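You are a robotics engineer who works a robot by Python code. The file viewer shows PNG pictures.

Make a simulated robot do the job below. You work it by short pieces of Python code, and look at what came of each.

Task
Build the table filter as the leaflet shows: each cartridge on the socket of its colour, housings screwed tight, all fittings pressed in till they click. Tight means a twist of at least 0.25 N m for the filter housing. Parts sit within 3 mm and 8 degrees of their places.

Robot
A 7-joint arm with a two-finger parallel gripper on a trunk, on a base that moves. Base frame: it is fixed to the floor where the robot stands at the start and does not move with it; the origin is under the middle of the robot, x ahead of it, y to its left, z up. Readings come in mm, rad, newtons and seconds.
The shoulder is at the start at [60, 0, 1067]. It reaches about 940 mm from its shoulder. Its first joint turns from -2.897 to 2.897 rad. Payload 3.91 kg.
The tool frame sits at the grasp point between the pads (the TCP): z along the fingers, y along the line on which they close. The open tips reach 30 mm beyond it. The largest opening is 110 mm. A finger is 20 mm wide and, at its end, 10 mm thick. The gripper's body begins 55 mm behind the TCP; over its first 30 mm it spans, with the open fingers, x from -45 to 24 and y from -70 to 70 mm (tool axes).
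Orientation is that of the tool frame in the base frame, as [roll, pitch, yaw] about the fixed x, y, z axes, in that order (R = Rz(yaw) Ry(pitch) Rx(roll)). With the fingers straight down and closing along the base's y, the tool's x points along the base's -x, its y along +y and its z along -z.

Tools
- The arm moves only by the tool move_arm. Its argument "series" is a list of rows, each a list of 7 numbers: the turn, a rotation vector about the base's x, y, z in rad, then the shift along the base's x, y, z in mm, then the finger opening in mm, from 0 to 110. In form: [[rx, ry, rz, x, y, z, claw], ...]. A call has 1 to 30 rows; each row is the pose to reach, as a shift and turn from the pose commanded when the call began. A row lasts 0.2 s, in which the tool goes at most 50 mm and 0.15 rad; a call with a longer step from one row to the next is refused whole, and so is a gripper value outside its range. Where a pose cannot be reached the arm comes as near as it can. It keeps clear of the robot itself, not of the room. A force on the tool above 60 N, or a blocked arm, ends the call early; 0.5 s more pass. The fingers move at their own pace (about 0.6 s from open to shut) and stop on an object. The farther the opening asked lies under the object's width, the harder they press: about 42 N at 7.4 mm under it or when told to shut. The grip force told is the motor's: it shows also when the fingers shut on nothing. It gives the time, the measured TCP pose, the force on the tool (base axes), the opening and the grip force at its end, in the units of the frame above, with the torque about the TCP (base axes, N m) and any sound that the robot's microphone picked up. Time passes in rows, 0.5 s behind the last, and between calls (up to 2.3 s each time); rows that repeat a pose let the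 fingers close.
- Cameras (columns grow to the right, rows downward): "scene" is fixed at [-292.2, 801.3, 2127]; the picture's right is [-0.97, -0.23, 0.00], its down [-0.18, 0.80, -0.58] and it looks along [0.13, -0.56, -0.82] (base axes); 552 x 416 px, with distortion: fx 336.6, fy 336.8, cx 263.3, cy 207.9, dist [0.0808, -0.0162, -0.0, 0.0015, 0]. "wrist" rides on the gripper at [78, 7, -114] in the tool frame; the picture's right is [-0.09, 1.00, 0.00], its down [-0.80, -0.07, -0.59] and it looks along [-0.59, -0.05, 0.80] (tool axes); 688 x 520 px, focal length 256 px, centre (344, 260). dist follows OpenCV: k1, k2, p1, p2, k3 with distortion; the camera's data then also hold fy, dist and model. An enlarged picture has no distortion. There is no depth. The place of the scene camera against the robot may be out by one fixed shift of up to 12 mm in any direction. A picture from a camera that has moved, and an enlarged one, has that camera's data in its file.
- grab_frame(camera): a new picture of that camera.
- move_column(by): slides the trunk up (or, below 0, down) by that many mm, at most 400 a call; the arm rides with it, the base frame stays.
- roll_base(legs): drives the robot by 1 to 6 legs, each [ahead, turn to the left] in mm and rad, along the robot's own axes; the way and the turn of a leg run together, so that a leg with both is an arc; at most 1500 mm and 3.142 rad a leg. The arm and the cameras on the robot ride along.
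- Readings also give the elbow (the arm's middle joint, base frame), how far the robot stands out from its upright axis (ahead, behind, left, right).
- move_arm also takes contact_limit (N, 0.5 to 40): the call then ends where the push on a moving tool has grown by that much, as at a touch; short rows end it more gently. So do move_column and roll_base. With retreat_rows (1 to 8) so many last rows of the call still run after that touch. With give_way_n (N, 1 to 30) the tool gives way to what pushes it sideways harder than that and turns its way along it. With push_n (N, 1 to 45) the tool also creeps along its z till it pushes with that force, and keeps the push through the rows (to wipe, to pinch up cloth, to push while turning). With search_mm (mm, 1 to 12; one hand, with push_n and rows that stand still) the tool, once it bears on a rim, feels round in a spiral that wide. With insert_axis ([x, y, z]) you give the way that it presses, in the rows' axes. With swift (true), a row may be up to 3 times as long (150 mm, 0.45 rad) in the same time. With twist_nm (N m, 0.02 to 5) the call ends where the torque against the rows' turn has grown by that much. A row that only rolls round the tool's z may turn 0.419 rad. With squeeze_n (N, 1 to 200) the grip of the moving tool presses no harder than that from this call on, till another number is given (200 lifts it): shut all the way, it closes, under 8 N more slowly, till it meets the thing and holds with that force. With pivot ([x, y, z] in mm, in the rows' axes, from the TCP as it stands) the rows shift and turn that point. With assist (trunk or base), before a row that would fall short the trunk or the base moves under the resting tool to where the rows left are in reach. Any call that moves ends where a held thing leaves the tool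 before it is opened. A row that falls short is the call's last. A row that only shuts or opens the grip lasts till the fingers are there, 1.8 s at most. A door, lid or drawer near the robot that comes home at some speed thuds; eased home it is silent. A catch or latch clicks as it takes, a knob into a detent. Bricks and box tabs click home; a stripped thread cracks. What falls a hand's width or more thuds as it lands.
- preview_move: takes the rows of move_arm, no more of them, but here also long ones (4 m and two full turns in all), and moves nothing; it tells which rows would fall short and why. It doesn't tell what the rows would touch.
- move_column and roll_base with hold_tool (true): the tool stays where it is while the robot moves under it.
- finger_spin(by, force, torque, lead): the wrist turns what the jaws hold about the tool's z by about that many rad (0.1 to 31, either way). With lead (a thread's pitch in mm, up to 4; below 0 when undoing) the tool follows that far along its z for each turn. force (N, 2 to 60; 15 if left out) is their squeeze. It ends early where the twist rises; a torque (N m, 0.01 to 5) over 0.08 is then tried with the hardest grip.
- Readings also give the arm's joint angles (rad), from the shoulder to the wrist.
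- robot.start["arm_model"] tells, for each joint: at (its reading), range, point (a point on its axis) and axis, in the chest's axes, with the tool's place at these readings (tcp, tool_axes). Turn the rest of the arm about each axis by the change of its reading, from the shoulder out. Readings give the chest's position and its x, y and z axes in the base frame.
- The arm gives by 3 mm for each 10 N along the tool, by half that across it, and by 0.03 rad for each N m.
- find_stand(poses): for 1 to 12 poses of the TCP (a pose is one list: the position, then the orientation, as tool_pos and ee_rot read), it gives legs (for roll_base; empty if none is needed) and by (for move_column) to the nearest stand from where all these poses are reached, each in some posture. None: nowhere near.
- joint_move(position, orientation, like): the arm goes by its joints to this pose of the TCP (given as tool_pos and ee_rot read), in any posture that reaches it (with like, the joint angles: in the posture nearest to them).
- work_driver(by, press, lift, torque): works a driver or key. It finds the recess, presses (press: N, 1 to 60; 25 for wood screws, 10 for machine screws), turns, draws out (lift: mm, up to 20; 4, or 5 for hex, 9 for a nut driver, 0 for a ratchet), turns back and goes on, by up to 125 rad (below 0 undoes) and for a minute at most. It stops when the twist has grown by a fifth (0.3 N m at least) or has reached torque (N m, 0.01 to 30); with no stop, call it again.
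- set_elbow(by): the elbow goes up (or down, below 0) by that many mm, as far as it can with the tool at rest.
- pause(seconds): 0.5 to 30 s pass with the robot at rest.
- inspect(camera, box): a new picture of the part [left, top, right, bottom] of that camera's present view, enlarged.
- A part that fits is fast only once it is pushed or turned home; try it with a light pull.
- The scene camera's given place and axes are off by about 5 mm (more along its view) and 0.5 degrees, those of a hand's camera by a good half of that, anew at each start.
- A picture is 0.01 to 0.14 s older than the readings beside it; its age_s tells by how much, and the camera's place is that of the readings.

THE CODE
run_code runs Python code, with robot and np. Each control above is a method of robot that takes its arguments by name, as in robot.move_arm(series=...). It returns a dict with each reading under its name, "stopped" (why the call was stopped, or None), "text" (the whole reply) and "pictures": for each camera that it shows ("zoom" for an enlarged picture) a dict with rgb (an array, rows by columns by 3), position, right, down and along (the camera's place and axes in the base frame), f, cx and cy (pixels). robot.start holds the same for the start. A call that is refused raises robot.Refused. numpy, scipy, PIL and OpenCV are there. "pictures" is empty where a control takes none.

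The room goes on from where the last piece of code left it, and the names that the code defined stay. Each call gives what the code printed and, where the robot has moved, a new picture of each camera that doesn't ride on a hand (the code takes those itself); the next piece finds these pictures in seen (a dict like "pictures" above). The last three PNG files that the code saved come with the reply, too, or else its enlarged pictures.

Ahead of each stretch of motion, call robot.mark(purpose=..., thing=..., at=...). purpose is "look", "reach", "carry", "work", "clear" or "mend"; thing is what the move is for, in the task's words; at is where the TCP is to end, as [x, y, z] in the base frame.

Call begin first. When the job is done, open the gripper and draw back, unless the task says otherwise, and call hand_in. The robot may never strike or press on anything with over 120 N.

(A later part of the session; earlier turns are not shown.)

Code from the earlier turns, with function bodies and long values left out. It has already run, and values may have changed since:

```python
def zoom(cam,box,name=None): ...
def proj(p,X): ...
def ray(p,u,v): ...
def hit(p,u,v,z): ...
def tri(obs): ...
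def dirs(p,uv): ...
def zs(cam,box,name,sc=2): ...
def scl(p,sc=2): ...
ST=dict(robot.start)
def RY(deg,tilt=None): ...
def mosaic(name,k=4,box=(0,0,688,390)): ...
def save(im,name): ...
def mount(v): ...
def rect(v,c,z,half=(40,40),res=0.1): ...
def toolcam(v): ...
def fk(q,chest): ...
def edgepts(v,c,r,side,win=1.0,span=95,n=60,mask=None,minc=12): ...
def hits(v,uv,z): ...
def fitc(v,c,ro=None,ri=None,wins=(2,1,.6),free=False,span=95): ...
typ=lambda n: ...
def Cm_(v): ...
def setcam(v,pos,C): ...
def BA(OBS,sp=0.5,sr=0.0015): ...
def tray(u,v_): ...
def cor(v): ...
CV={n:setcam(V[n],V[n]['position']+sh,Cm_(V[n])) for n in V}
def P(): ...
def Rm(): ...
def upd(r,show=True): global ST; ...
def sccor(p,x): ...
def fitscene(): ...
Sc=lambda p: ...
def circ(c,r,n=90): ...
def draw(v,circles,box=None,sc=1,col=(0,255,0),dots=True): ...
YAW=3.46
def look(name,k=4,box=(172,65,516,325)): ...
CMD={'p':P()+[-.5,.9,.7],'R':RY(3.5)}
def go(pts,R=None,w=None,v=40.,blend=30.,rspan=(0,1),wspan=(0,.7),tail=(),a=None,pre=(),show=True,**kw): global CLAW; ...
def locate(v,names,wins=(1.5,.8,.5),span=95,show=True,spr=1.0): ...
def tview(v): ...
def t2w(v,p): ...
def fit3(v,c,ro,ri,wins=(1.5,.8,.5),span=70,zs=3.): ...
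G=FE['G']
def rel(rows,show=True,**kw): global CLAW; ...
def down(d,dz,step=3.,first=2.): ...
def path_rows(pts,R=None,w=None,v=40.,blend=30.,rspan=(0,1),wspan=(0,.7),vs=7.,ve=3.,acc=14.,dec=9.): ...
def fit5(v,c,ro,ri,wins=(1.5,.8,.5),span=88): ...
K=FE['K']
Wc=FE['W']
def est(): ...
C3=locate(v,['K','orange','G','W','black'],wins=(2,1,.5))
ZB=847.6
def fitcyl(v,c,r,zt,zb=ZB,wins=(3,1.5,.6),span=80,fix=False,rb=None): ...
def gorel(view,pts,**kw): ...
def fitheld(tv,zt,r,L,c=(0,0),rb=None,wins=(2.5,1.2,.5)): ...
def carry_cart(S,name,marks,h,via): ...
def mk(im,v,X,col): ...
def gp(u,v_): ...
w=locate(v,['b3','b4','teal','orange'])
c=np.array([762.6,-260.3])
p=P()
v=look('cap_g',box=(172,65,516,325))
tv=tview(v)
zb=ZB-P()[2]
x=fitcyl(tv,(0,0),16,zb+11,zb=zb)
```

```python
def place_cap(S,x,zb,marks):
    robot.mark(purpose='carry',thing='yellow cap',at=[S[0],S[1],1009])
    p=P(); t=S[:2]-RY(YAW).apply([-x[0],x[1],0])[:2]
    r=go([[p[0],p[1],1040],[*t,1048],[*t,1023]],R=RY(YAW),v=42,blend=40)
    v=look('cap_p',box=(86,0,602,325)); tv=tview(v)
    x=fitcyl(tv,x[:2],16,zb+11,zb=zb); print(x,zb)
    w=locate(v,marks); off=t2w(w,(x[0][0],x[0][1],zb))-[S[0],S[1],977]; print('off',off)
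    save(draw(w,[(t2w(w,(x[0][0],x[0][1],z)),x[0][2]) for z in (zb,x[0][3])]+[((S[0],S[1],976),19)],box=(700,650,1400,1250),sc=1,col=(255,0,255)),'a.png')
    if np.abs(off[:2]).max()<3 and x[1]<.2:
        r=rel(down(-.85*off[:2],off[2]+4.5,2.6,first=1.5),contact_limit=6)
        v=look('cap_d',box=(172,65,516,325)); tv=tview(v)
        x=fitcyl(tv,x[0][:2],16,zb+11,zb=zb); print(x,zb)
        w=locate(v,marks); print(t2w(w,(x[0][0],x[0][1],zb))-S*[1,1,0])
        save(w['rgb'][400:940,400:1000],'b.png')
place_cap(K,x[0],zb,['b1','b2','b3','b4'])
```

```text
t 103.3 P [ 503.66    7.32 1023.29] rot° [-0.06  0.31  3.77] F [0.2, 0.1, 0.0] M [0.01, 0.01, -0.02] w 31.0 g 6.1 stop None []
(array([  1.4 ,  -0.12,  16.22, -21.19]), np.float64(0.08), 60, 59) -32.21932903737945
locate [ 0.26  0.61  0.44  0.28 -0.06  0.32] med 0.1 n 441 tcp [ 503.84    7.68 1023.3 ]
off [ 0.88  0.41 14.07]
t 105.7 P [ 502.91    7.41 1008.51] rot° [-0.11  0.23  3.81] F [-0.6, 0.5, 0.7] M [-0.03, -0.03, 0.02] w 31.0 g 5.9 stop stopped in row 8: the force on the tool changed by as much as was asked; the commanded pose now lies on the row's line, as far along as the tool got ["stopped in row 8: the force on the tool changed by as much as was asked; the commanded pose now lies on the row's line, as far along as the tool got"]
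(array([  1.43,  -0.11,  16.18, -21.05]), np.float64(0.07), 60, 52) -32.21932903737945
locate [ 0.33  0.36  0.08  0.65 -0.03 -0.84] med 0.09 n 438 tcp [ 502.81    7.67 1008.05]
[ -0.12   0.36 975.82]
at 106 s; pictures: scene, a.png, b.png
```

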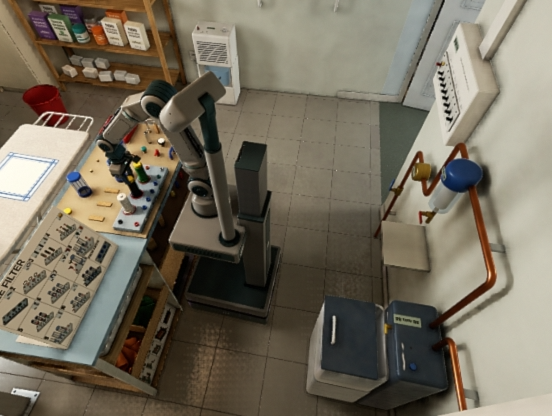

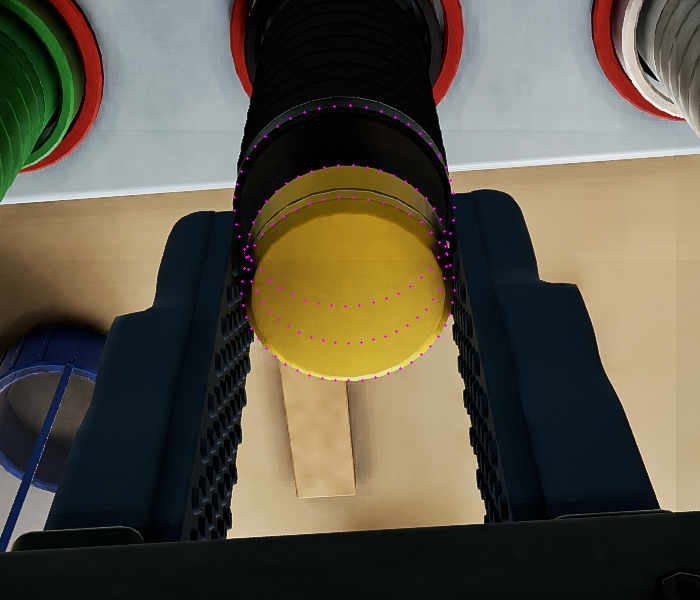

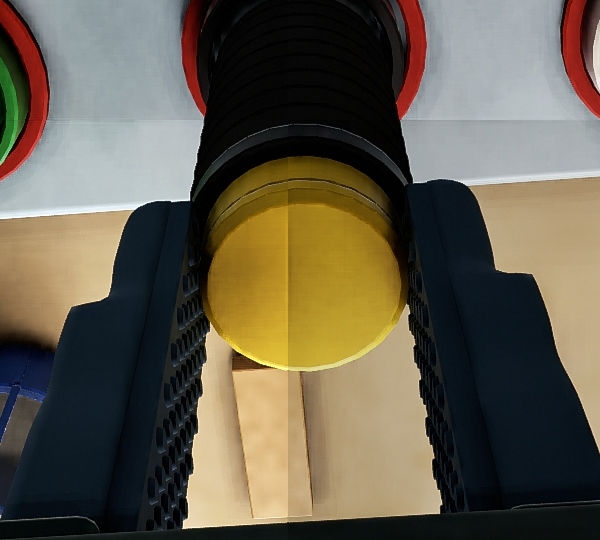

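```python
robot.mark(purpose='clear',thing='yellow cap',at=[K[0],K[1],1035])
r=rel([[0,0,1,44]])
c=np.array([777.5,148.0])
robot.mark(purpose='reach',thing='yellow cap',at=[c[0],c[1],882])
p=P()
r=go([[p[0],p[1],1050],[c[0]-10,c[1],1030],[*c,905]],R=RY(YAW),v=42,blend=35)
v=look('cap_h',box=(86,0,602,325))
x=fitcyl(v,c,16,859,wins=(5,2,.6)); print(x,v['tcp'])
save(draw(v,[((x[0][0],x[0][1],z),x[0][2]) for z in (ZB,x[0][3])],sc=.7,col=(255,0,255)),'a.png')
```

```text
t 106.2 P [ 502.34    7.76 1009.6 ] rot° [-0.07  0.34  3.82] F [0.9, 0.9, 0.3] M [0.02, -0.02, 0.02] w 44.1 g 0.1 stop None []
t 109.8 P [778.3  147.86 904.87] rot° [-0.08 -0.03  3.19] F [0.5, 0.2, 0.4] M [0.01, -0.01, -0.01] w 44.1 g 0.0 stop None []
(array([781.78, 151.2 ,  16.68, 850.76]), np.float64(0.09), 60, 58) [778.66 147.22 904.14]
at 110 s; pictures: scene, a.png
```

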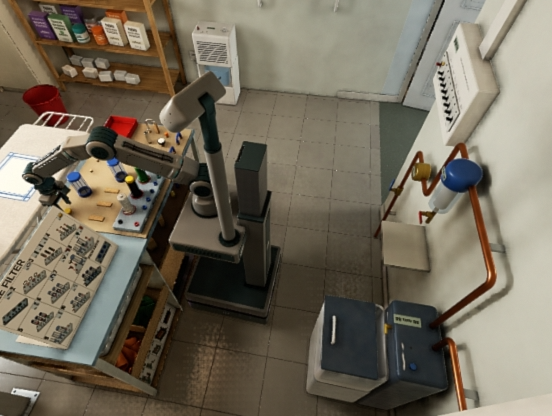

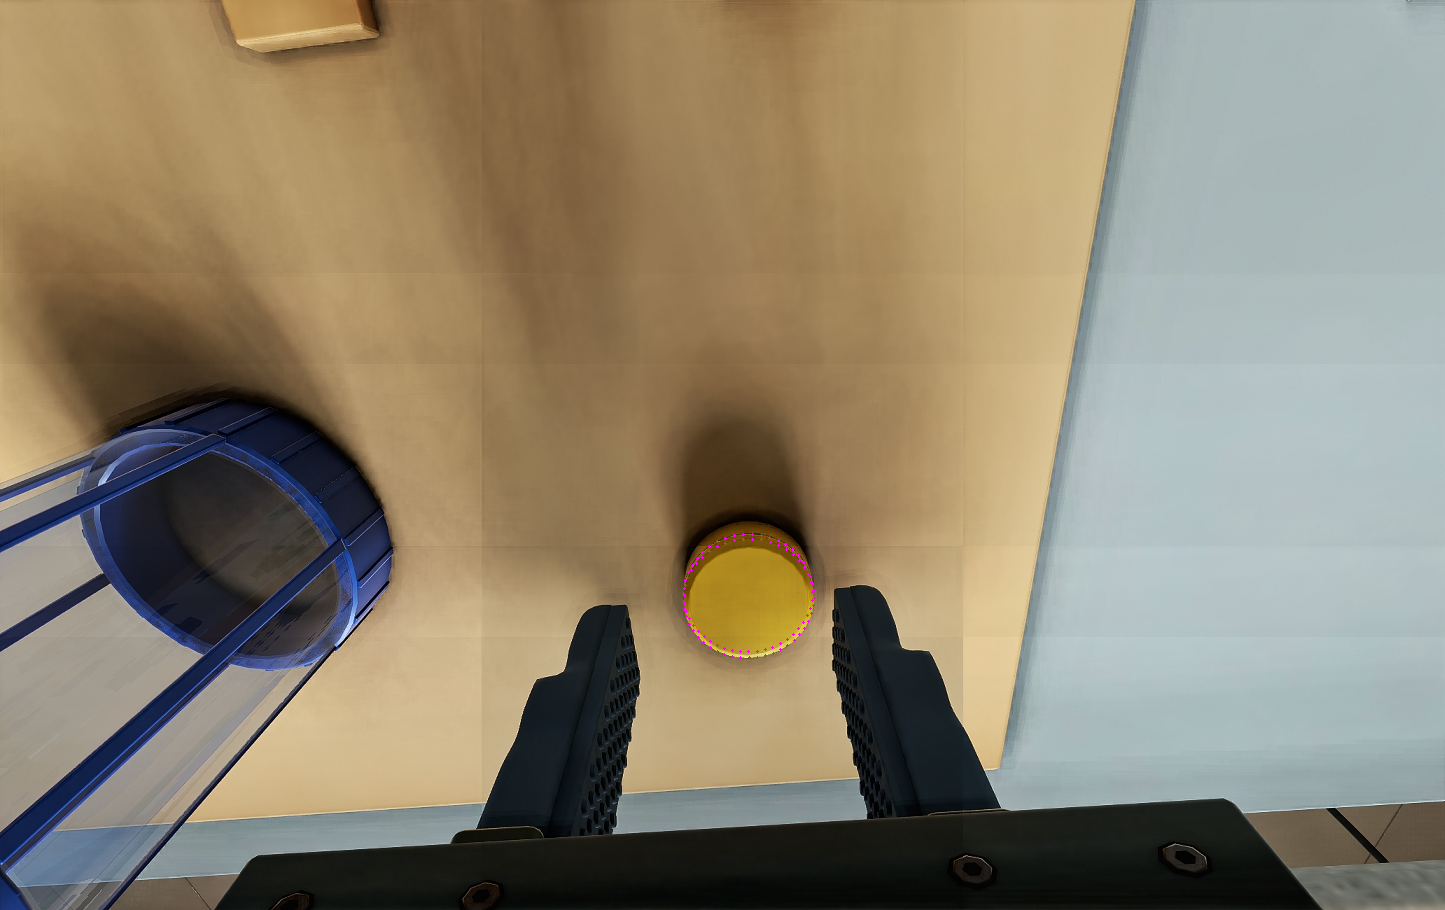

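```python
cc=fitc(v,[777.5,151,858.7],ro=16.15,span=70,wins=(3,1.2,.5))[:3]; print(cc)
d=cc[0][:2]-v['tcp'][:2]; dz=P()[2]-882.2
r=rel([[*(d*f),-dz*g] for f,g in ((.5,.2),(1,.5),(1,.78),(1,.93),(1,1),(1,1))]+[[*d,-dz,0]],squeeze_n=6)
v=look('cap_g',box=(172,65,516,325)); tv=tview(v); zb=ZB-P()[2]
x=fitcyl(tv,(0,0),16,zb+11,zb=zb,wins=(2,1,.5)); print(x,zb)
save(draw(tv,[((x[0][0],x[0][1],z),x[0][2]) for z in (zb,x[0][3])],box=(400,400,1000,940),sc=1,col=(255,0,255)),'c.png')
if 30<ST['width']<33 and abs(x[0][3]-zb-11)<1.5:
    def place_cap(S,x,zb,marks):
        robot.mark(purpose='carry',thing='yellow cap',at=[S[0],S[1],1011])
        p=P(); t=S[:2]-RY(YAW).apply([-x[0],x[1],0])[:2]
        r=go([[p[0],p[1],1000],[600,110,1050],[*t,1050],[*t,1025]],R=RY(YAW),v=42,blend=40)
        v=look('cap_p',box=(86,0,602,325)); tv=tview(v)
        x=fitcyl(tv,x[:2],16,zb+11,zb=zb,wins=(2,1,.5)); print(x,zb)
        w=locate(v,marks); off=t2w(w,(x[0][0],x[0][1],zb))-[S[0],S[1],976]; print('off',off)
        save(draw(w,[(t2w(w,(x[0][0],x[0][1],z)),x[0][2]) for z in (zb,x[0][3])]+[((S[0],S[1],976),19)],box=(700,650,1400,1250),sc=1,col=(255,0,255)),'a.png')
        if np.abs(off[:2]).max()<3 and x[1]<.2:
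            r=rel(down(-.85*off[:2],off[2]+4,2.6,first=1.5),contact_limit=6)
            v=look('cap_d',box=(172,65,516,325)); tv=tview(v)
            x=fitcyl(tv,x[0][:2],16,zb+11,zb=zb,wins=(2,1,.5)); print(x,zb)
            w=locate(v,marks); print(t2w(w,(x[0][0],x[0][1],zb))-S*[1,1,0])
            save(w['rgb'][400:940,400:1000],'b.png')
    place_cap(Wc,x[0],zb,['b1','b2','black','red'])
```

```text
(array([777.52, 151.03, 858.7 ]), 1, np.float64(0.05426112030636787))
t 112.7 P [776.35 151.96 881.87] rot° [-0.09  0.05  3.18] F [0.0, 0.6, 0.2] M [-0.03, 0.0, 0.0] w 31.6 g 4.9 stop None ['mean force: [-0.06, -0.21, 0.09]']
(array([  0.42,  -0.02,  16.07, -23.49]), np.float64(0.06), 58, 60) -34.26762746924726
t 116.0 P [ 497.66   97.21 1025.18] rot° [-0.09 -0.05  3.14] F [0.2, 0.4, -0.1] M [0.0, 0.03, 0.03] w 31.6 g 5.2 stop None []
(array([  0.35,  -0.03,  16.02, -23.36]), np.float64(0.06), 59, 60) -34.26762746924726
locate [-0.33 -0.57 -0.57  0.25 -0.21 -0.11] med 0.1 n 437 tcp [ 497.42   96.69 1024.5 ]
off [-1.06 -0.41 14.24]
t 118.5 P [ 500.02   97.5  1008.49] rot° [-0.08 -0.09  3.15] F [-0.6, -0.2, -0.2] M [0.0, 0.0, 0.0] w 31.6 g 5.2 stop stopped in row 8: the force on the tool changed by as much as was asked; the commanded pose now lies on the row's line, as far along as the tool got ["stopped in row 8: the force on the tool changed by as much as was asked; the commanded pose now lies on the row's line, as far along as the tool got"]
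(array([ -0.6 ,   0.02,  16.99, -21.3 ]), np.float64(0.25), 49, 45) -34.26762746924726
locate [-0.63  0.31  0.58  0.56 -0.31  0.51] med 0.09 n 433 tcp [ 499.52   97.33 1008.08]
[  0.06   0.28 973.82]
at 118 s; pictures: scene, c.png, a.png, b.png
```

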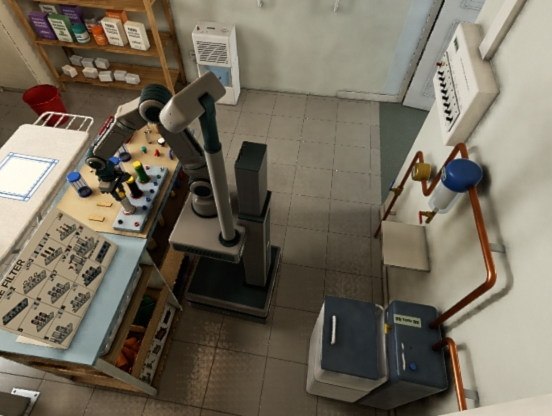

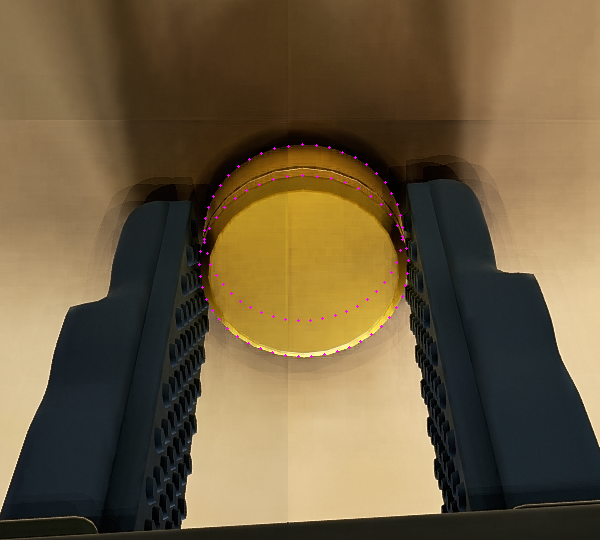

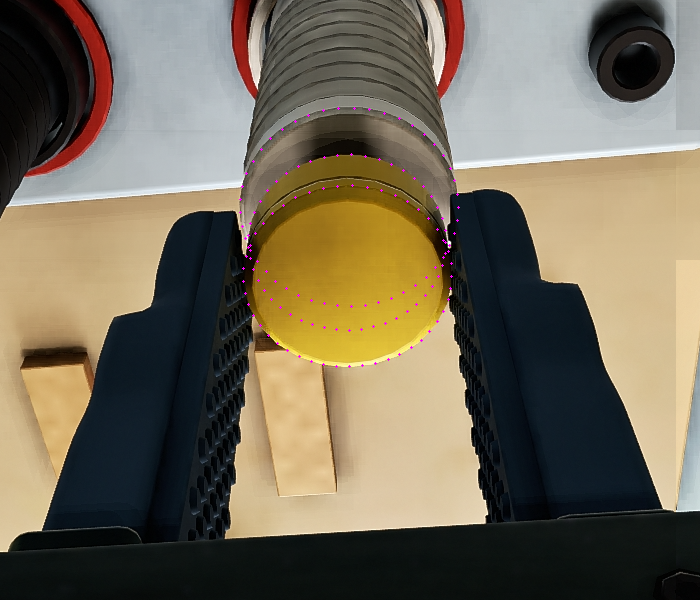

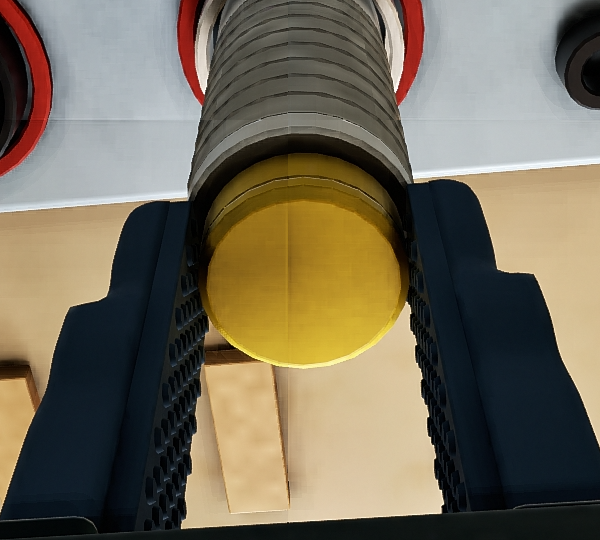

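```python
robot.mark(purpose='work',thing='yellow cap',at=[Wc[0],Wc[1],1020])
r=rel([[0,0,0,38],[0,0,6],[0,0,14],[0,0,18],[0,0,18,12]],squeeze_n=20)
r=rel([[0,0,-z] for z in (2.5,5,7.5,10,12.5,15,17,19)],contact_limit=30)
print(r['text'])
v=look('cap_press',box=(86,0,602,325)); w=locate(v,['b1','b2','black','red']); save(w['rgb'][500:1250,0:1500],'a.png')
```

```text
t 121.2 P [ 498.62   98.   1025.4 ] rot° [-0.15 -0.03  3.19] F [0.0, -0.7, 0.5] M [0.0, -0.01, 0.02] w 14.4 g 0.1 stop None []
t 123.4 P [ 500.04   97.69 1021.44] rot° [ 0.16 -0.25  3.15] F [0.2, 1.0, 3.9] M [0.0, 0.03, -0.01] w 12.2 g 0.0 stop stopped in row 8: the force on the tool changed by as much as was asked; the commanded pose now lies on the row's line, as far along as the tool got ["stopped in row 8: the force on the tool changed by as much as was asked; the commanded pose now lies on the row's line, as far along as the tool got"]
time_s: 123.4
tool_pos: [499.9, 98.4, 1021.5]
ee_rot: [3.139, 0.003, -3.086]
wrist_force: [0.2, 1.0, 3.9]
moment: [0.0, 0.03, -0.01]
width: 12.2
grasp_force: 0.0
joint angles: [-0.202, 0.119, 0.07, 2.21, -0.009, 0.808, 0.227]
elbow: [228.7, 17.5, 1439.5]
joints allow a turn about the tool's z of: [2.793, -3.316]
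trunk travel left (down, up): [-513.0, 97.0]
robot x, y, heading: [85.0, 3.0, 0.005]
stands out: [464.0, 250.0, 258.0, 258.0]
chest position: [90.6, 0.6, 1067.1]
chest axes: [[1.0, 0.0027, 0.0002], [-0.0027, 1.0, -0.0001], [-0.0002, 0.0001, 1.0]]
stopped in row 8: the force on the tool changed by as much as was asked; the commanded pose now lies on the row's line, as far along as the tool got
locate [ 0.38  0.97  0.15  0.6  -0.16 -0.43] med 0.09 n 437 tcp [ 499.95   98.05 1021.1 ]
at 123 s; pictures: scene, a.png
```

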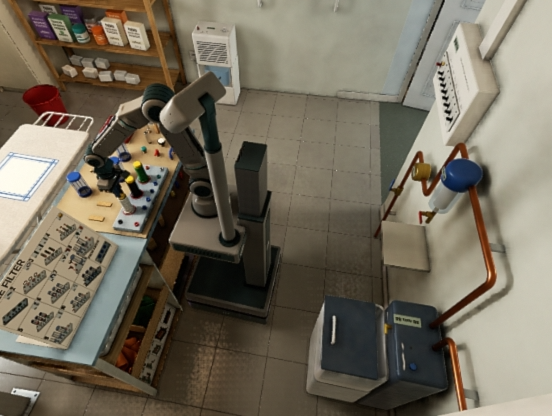

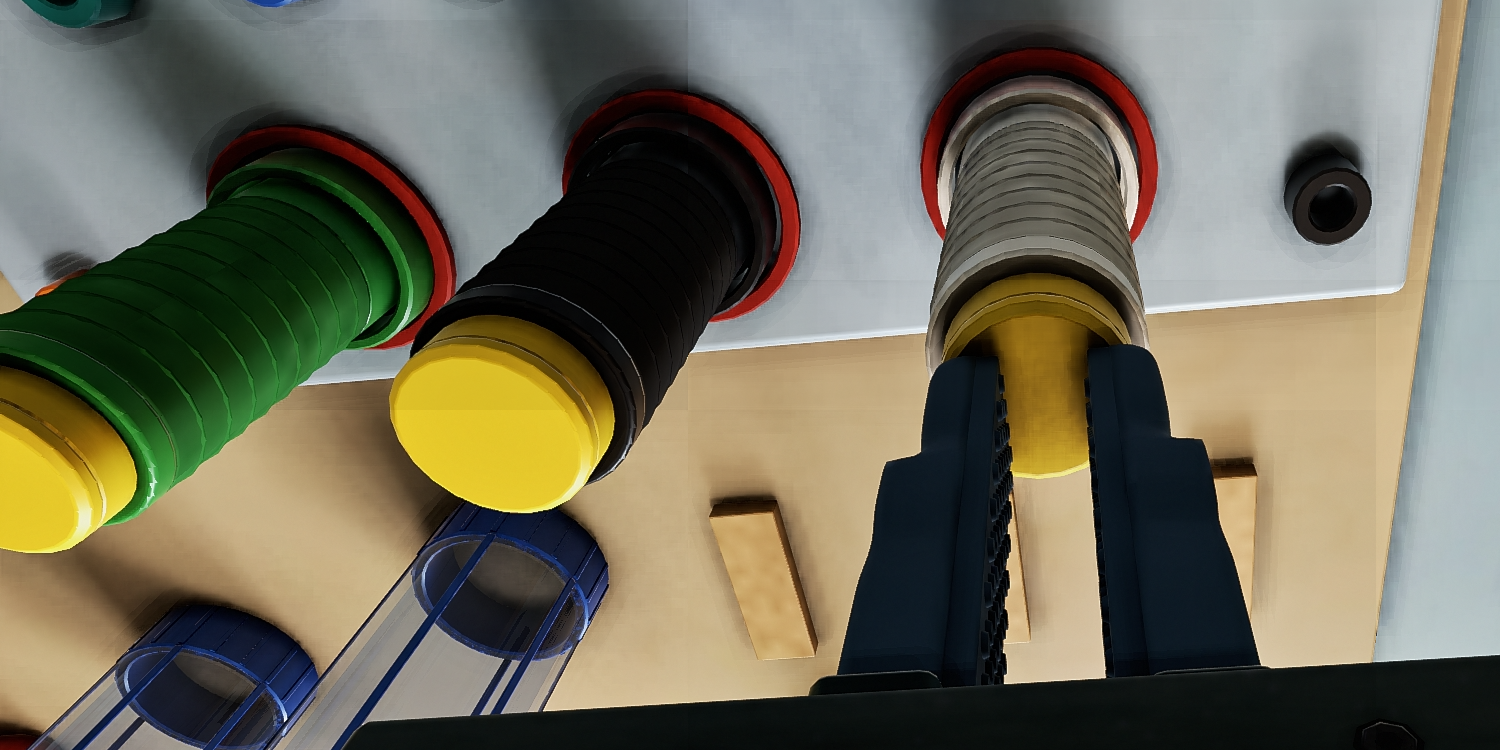

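```python
HO={}
for n,c in dict(h2=(637.3,-87.7),h3=(680.5,-212.5)).items():
    x=fitcyl(C3,c,28.3,968,wins=(3,1.5,.6)); print(n,x); HO[n]=x[0]
for vn in ('v3','cap_h','cg_h'):
    print(vn,fitc(CV[vn],[758.6,35,ZB],ri=28.3,span=75)[:3])
HO['h1']=np.array([758.6,35,28.3,968])
save(draw(C3,[((x[0],x[1],z),x[2]) for x in HO.values() for z in (ZB,x[3])]+[((x[0],x[1],868),r_) for x in HO.values() for r_ in (24.3,28.3)],box=(250,600,1600,1250),sc=1.5,col=(255,0,255)),'a.png')
save(draw(CV['cap_h'],[((758.6,35,z),r_) for z,r_ in ((ZB,28.3),(868,28.3),(868,24.3))],box=(0,500,700,1100),sc=1.6,col=(255,0,255)),'b.png')
```

```text
h2 (array([635.86, -87.71,  28.03, 970.54]), np.float64(0.17), 59, 50)
h3 (array([ 679.94, -212.72,   26.88,  972.79]), np.float64(0.31), 40, 32)
v3 (array([758.8 ,  35.59, 847.6 ]), 1, np.float64(0.11972214603592946))
cap_h (array([757.82,  35.56, 847.6 ]), 1, np.float64(0.25770302229016906))
cg_h (array([758.89,  35.57, 847.6 ]), 1, np.float64(0.06712047734977489))
at 123 s; pictures: b.png
```

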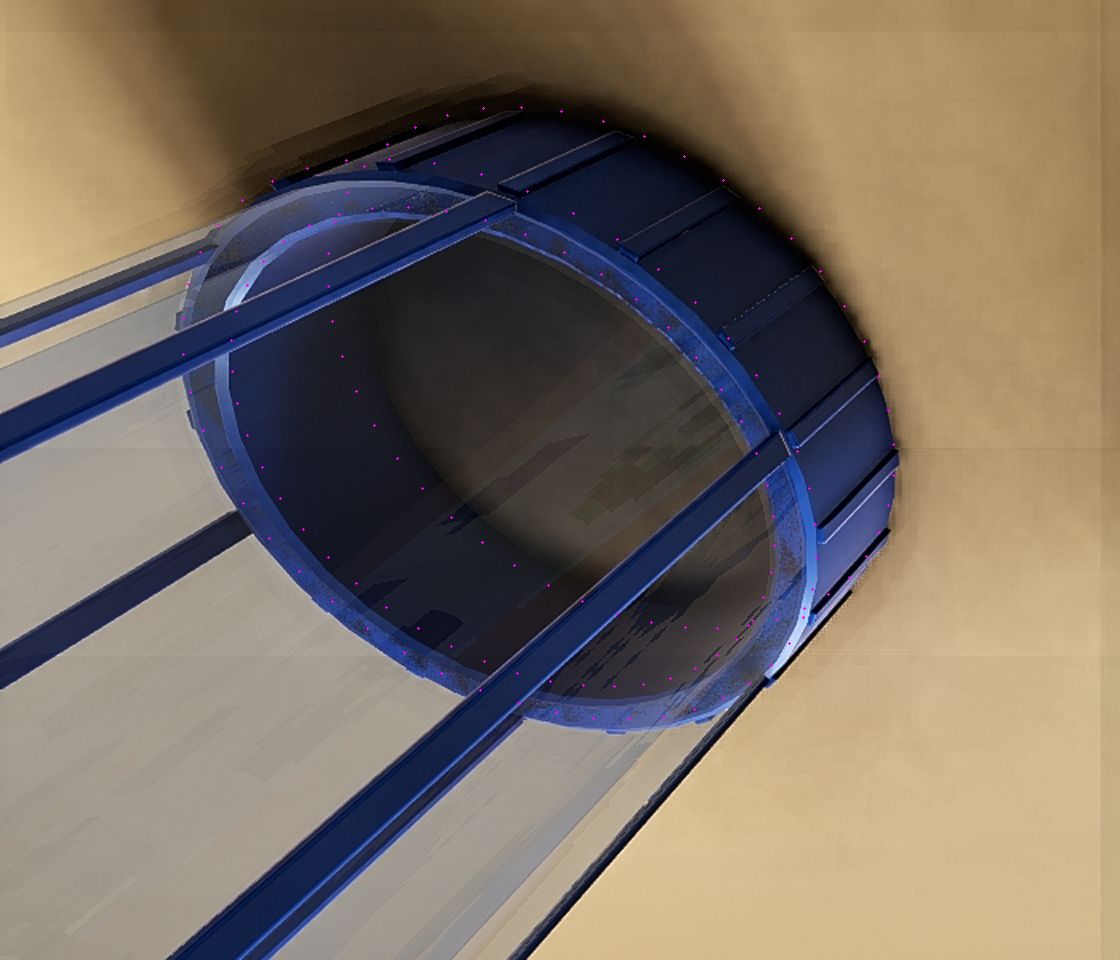

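```python
c=np.array([758.6,35.5])
robot.mark(purpose='reach',thing='filter housing',at=[c[0],c[1],966])
p=P()
r=go([[p[0],p[1],1050],[*c,1050],[*c,1012]],R=RY(YAW),w=72,wspan=(.08,1),v=42,blend=30)
v=look('h_h',box=(172,65,516,325))
x=fitcyl(v,c,28.2,969,wins=(3,1.5,.6)); print(x,v['tcp'])
print(fit3(v,[*c,969],28.2,None,span=95,zs=5))
save(draw(v,[((x[0][0],x[0][1],z),x[0][2]) for z in (ZB,x[0][3])],box=(300,100,1100,1000),sc=1.3,col=(255,0,255)),'a.png')
```

```text
t 126.4 P [ 757.51   35.71 1010.82] rot° [0.07 0.06 3.37] F [-0.4, -0.1, -0.3] M [-0.02, -0.01, 0.0] w 72.4 g 0.0 stop None []
(array([757.92,  35.78,  28.27, 969.32]), np.float64(0.25), 57, 58) [ 756.91   35.31 1010.39]
(array([758.36,  35.78, 968.97]), np.float64(0.18), 61)
at 126 s; pictures: scene, a.png
```

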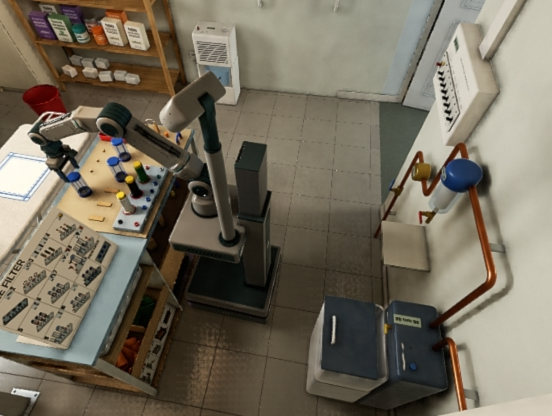

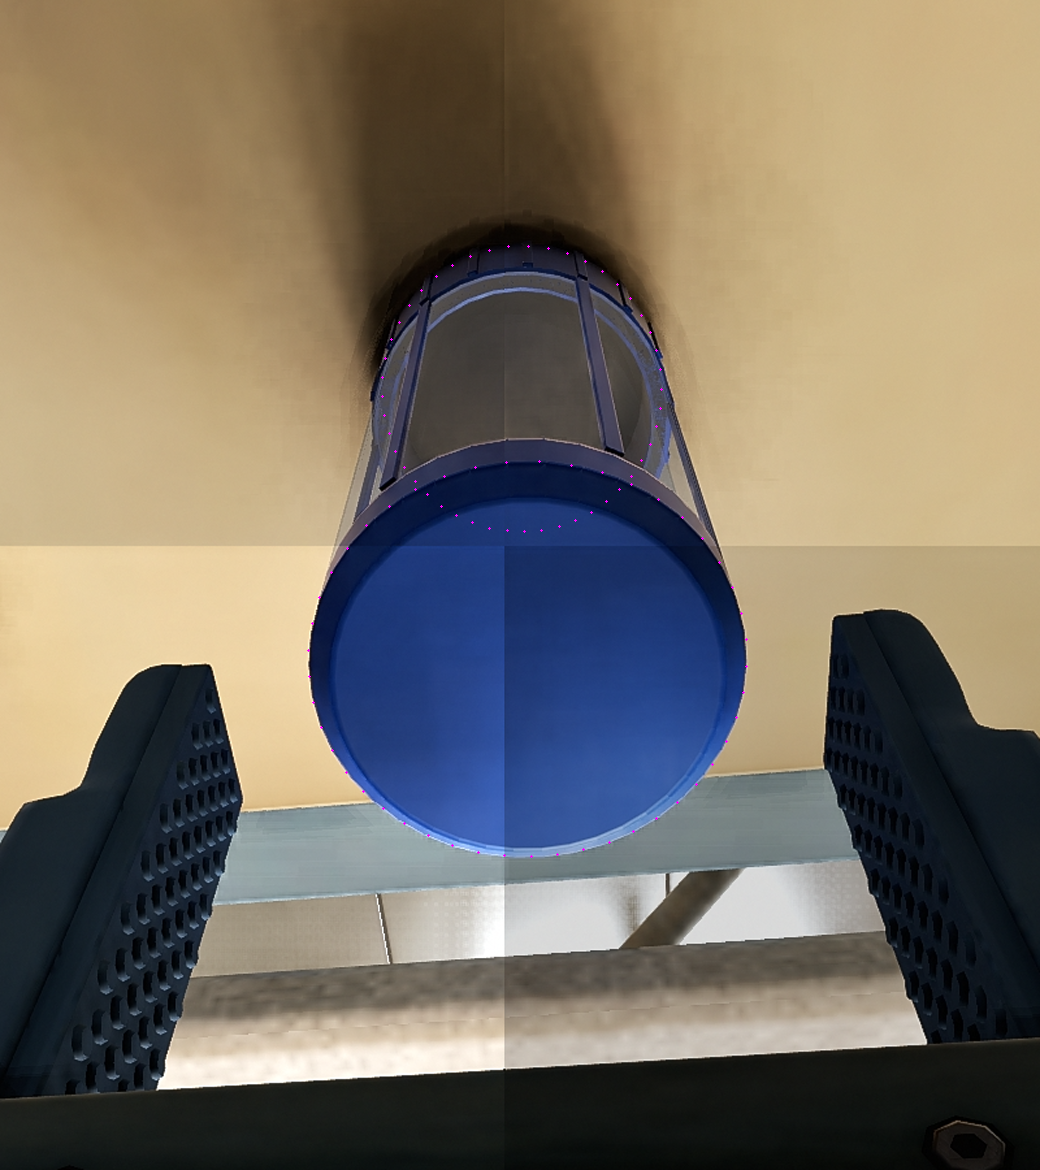

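```python
d=x[0][:2]-v['tcp'][:2]-[.7,0]; dz=P()[2]-966
r=rel([[*(d*f),-dz*g] for f,g in ((.5,.12),(1,.36),(1,.62),(1,.83),(1,.95),(1,1),(1,1))]+[[*d,-dz,0]],squeeze_n=22)
v=look('h_g',box=(172,65,516,325)); tv=tview(v); zb=ZB-P()[2]
h=fitheld(tv,zb+121.7,28.2,121.7,c=(.7,0)); print(h)
save(draw(tv,[(h[0],28.2),(h[1],28.2)],box=(300,100,1100,1040),sc=1.2,col=(255,0,255)),'a.png')
```

```text
t 128.8 P [758.22  35.69 968.04] rot° [0.05 0.06 3.7 ] F [0.4, -0.2, 1.1] M [0.02, 0.04, 0.02] w 55.2 g 13.8 stop None ['mean force: [0.06, 0.06, 0.35]']
(array([1.88, 0.32, 1.26]), array([   0.53,   -0.13, -120.44]), np.float64(0.15), np.float64(0.11))
at 129 s; pictures: scene, a.png
```

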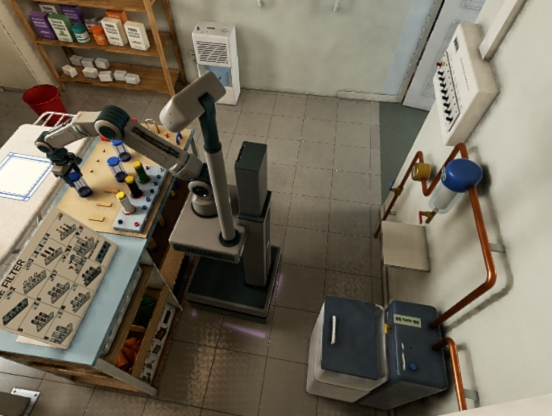

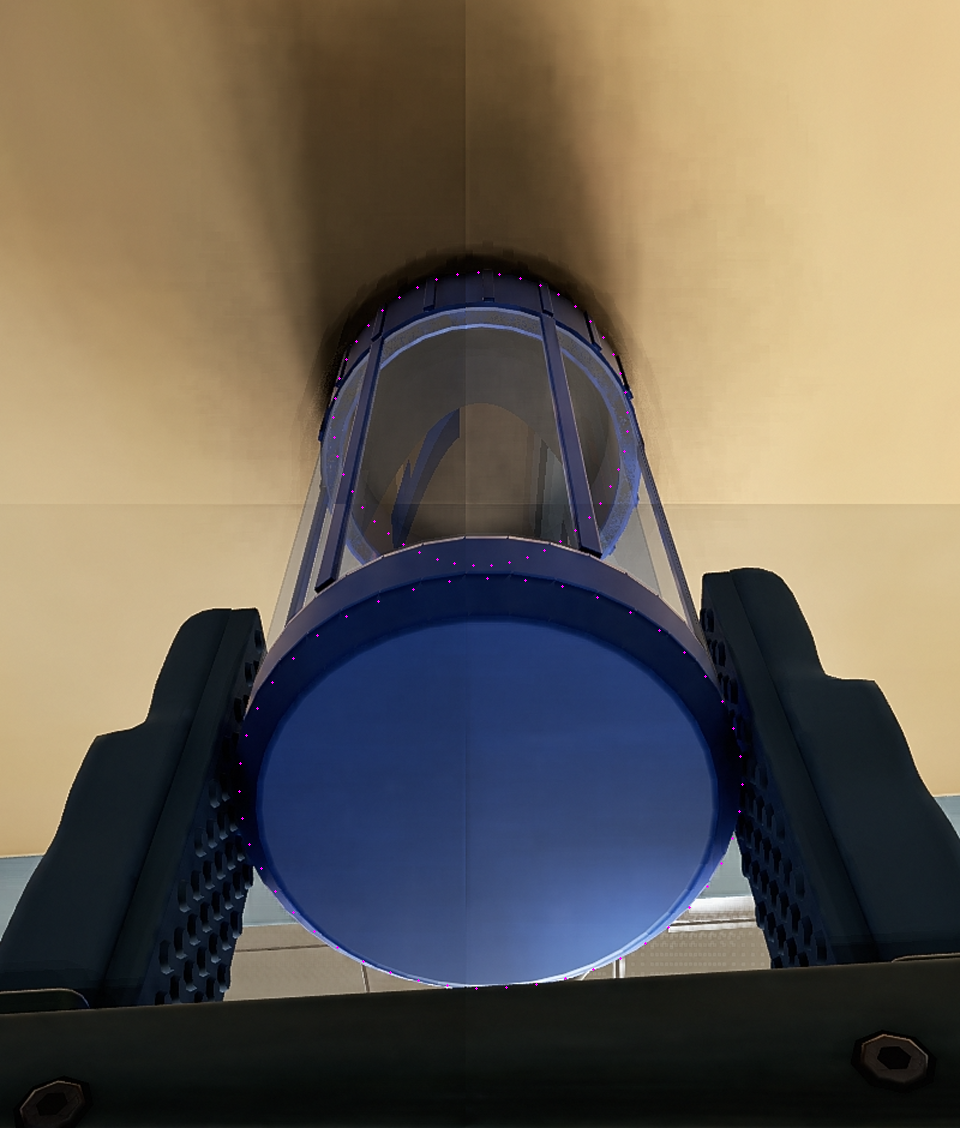

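```python
def carry_h(S,h,via,marks):
    robot.mark(purpose='carry',thing='filter housing',at=[S[0],S[1],1005])
    p=P(); t=S[:2]-RY(YAW).apply(h[1]*[-1,1,-1])[:2]; L=-h[1][2]
    r=go([[p[0],p[1],1020]]+via+[[*t,1026+L],[*t,896+L]],R=RY(YAW),v=40,blend=26,squeeze_n=25); print(CMD['p'],t)
    v=look('hp',box=(86,0,602,325)); tv=tview(v)
    h=fitheld(tv,h[0][2],28.2,121.7,c=(.7,0)); print(h)
    w=locate(v,marks); off=t2w(w,h[1])-S
    print('off',off, 'top off',t2w(w,h[0])-S)
    save(draw(w,[(t2w(w,h[1]),28.2),(t2w(w,h[0]),28.2),(S,23.7)],box=(750,330,1350,830),sc=2,col=(255,0,255)),'a.png')
    return off,h,w
off,h,w=carry_h(Wc,h,[[690,55,1140]],['black','b1','b2','red'])
```

```text
t 132.7 P [ 496.49   97.03 1015.77] rot° [0.06 0.22 3.64] F [0.2, 0.2, -0.8] M [-0.03, -0.02, 0.01] w 55.2 g 24.8 stop None []
[ 498.43   97.16 1016.31] [498.32  97.12]
(array([ 1.87, -0.04,  1.26]), array([   0.32,   -0.13, -120.44]), np.float64(0.22), np.float64(0.08))
locate [ 0.79 -0.33  0.09  0.65 -1.02 -0.17] med 0.13 n 432 tcp [ 497.08   96.68 1015.53]
off [-1.86 -0.26  3.95] top off [  0.1   -0.27 125.64]
at 133 s; pictures: scene, a.png
```

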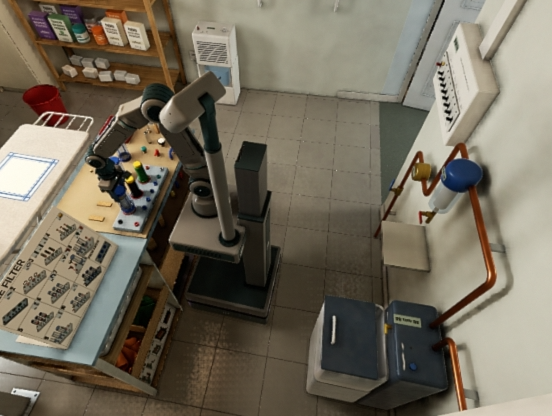

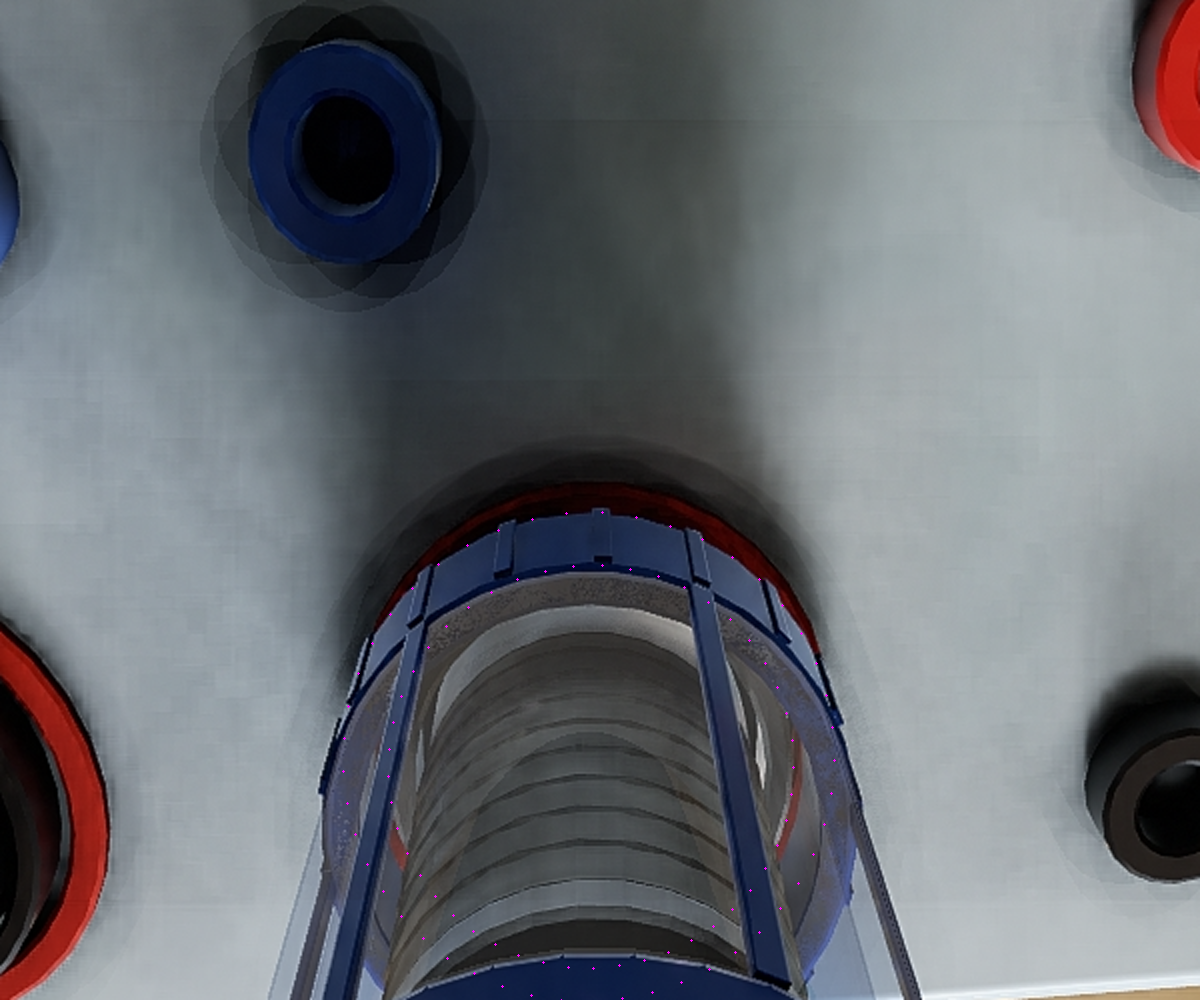

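```python
r=rel([[1.2,.2,-1]]+down((1.2,.2),17,2.5,first=2.5),contact_limit=7)
v=look('hd',box=(172,0,516,325)); tv=tview(v)
h2_=fitheld(tv,h[0][2],28.2,121.7,c=(.7,0)); print(h2_)
w=locate(v,['black','b1','b2']); print('off',t2w(w,h2_[1])-Wc)
save(draw(w,[(t2w(w,h2_[1]),28.2),(Wc,23.7)],box=(406,330,1006,830),sc=2,col=(255,0,255)),'a.png')
p=zoom('scene',[112,192,146,224],'b.png')
```

```text
t 134.2 P [ 498.2    96.67 1009.89] rot° [0.01 0.11 3.67] F [-1.6, 0.3, -3.1] M [-0.04, -0.01, 0.0] w 55.2 g 24.8 stop stopped in row 5: the force on the tool changed by as much as was asked; the commanded pose now lies on the row's line, as far along as the tool got ["stopped in row 5: the force on the tool changed by as much as was asked; the commanded pose now lies on the row's line, as far along as the tool got"]
(array([ 1.54, -0.45,  1.26]), array([   0.31,   -0.11, -120.44]), np.float64(0.09), np.float64(0.1))
locate [ 1.37  0.75  0.86  0.81 -0.74 -0.01] med 0.14 n 323 tcp [ 498.91   96.93 1010.1 ]
off [ 0.11 -0.05 -1.48]
at 134 s; pictures: scene, a.png, b.png
```

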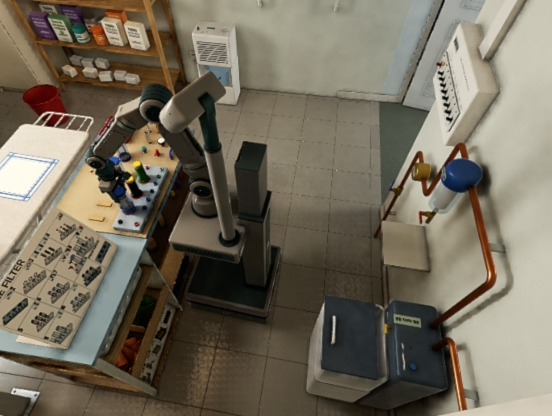

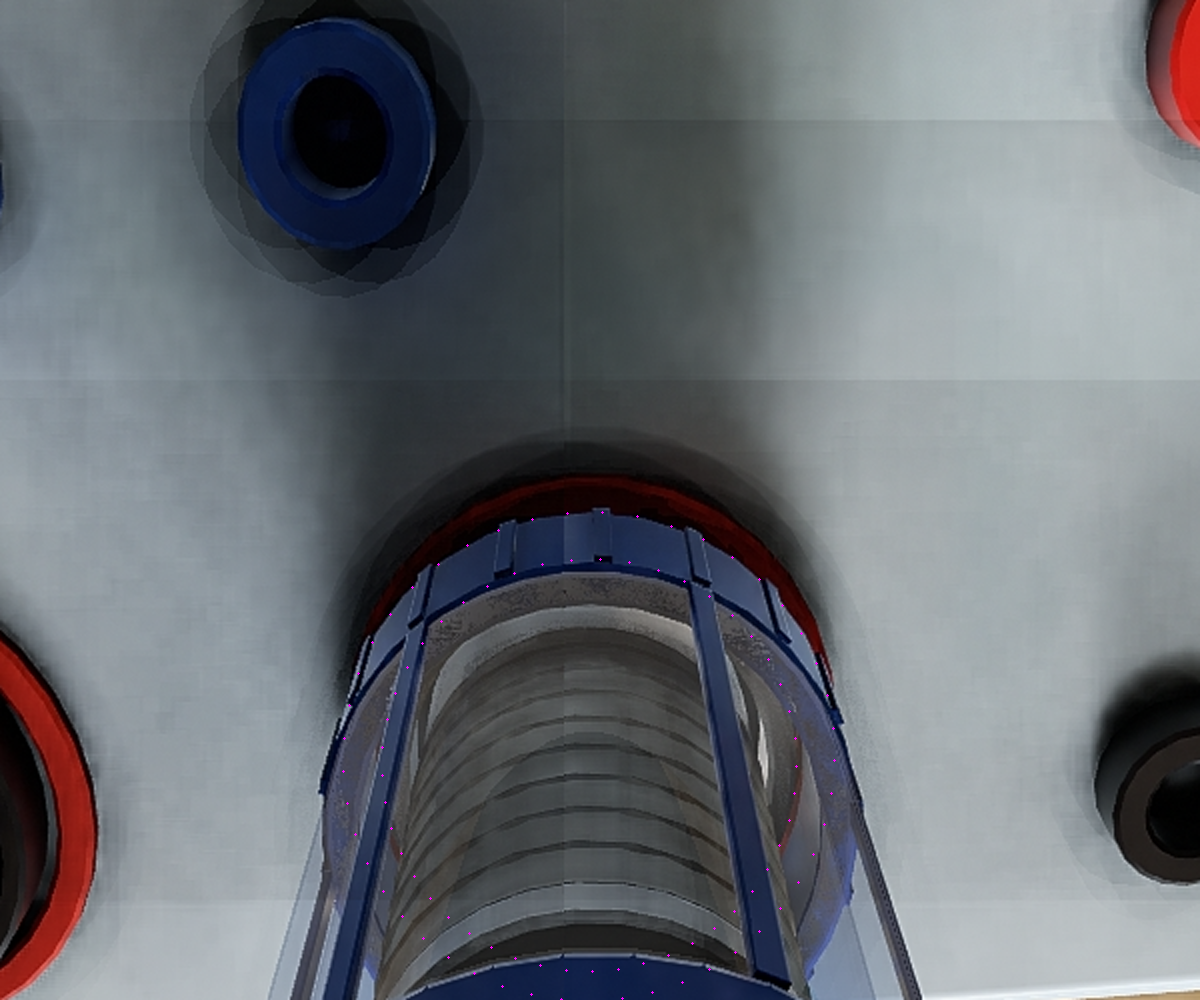

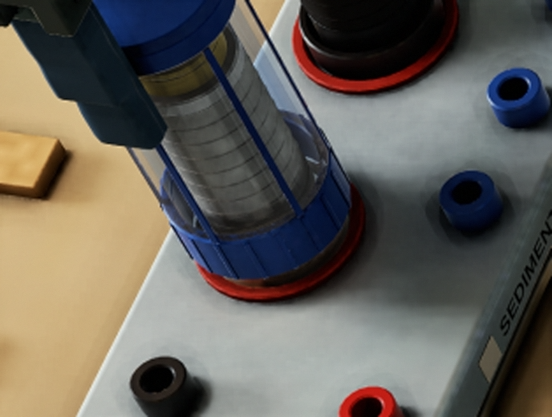

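```python
robot.mark(purpose='work',thing='filter housing',at=[Wc[0],Wc[1],1002])
r=upd(robot.finger_spin(by=26,force=18,torque=0.4,lead=3)); print(r['text'])
CMD['p']=P(); CMD['R']=Rm(); CLAW=r['width']
v=look('hs',box=(86,0,602,325)); save(v['rgb'][200:1300,500:1600],'a.png')
p=zoom('scene',[112,192,146,224],'b.png')
```

```text
t 206.8 P [ 499.27   98.11 1000.38] rot° [-0.01  0.02 43.26] F [0.1, -0.1, 0.2] M [-0.01, 0.0, -0.02] w 70.7 g 0.0 stop the twist at the wrist rose to the torque asked for ['mean force: [-0.01, 0.05, -0.15]', 'fingers rolled: 19.164', 'strokes: 9', 'stopped: the twist at the wrist rose to the torque asked for']
time_s: 206.8
tool_pos: [498.6, 97.6, 1001.5]
ee_rot: [-3.141, 0.001, -2.387]
wrist_force: [0.1, -0.1, 0.2]
mean force: [-0.01, 0.05, -0.15]
moment: [-0.01, 0.0, -0.02]
width: 70.7
grasp_force: 0.0
joint angles: [-0.093, 0.159, 0.19, 2.238, -0.044, 0.747, -0.44]
elbow: [246.5, 15.9, 1436.1]
trunk travel left (down, up): [-513.0, 97.0]
robot x, y, heading: [84.9, 3.0, 0.005]
stands out: [465.0, 250.0, 258.0, 258.0]
chest position: [90.7, 0.6, 1067.4]
chest axes: [[1.0, 0.0032, 0.0], [-0.0032, 1.0, -0.0001], [0.0, 0.0001, 1.0]]
fingers rolled: 19.164
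strokes: 9
stopped: the twist at the wrist rose to the torque asked for
at 207 s; pictures: scene, a.png, b.png
```

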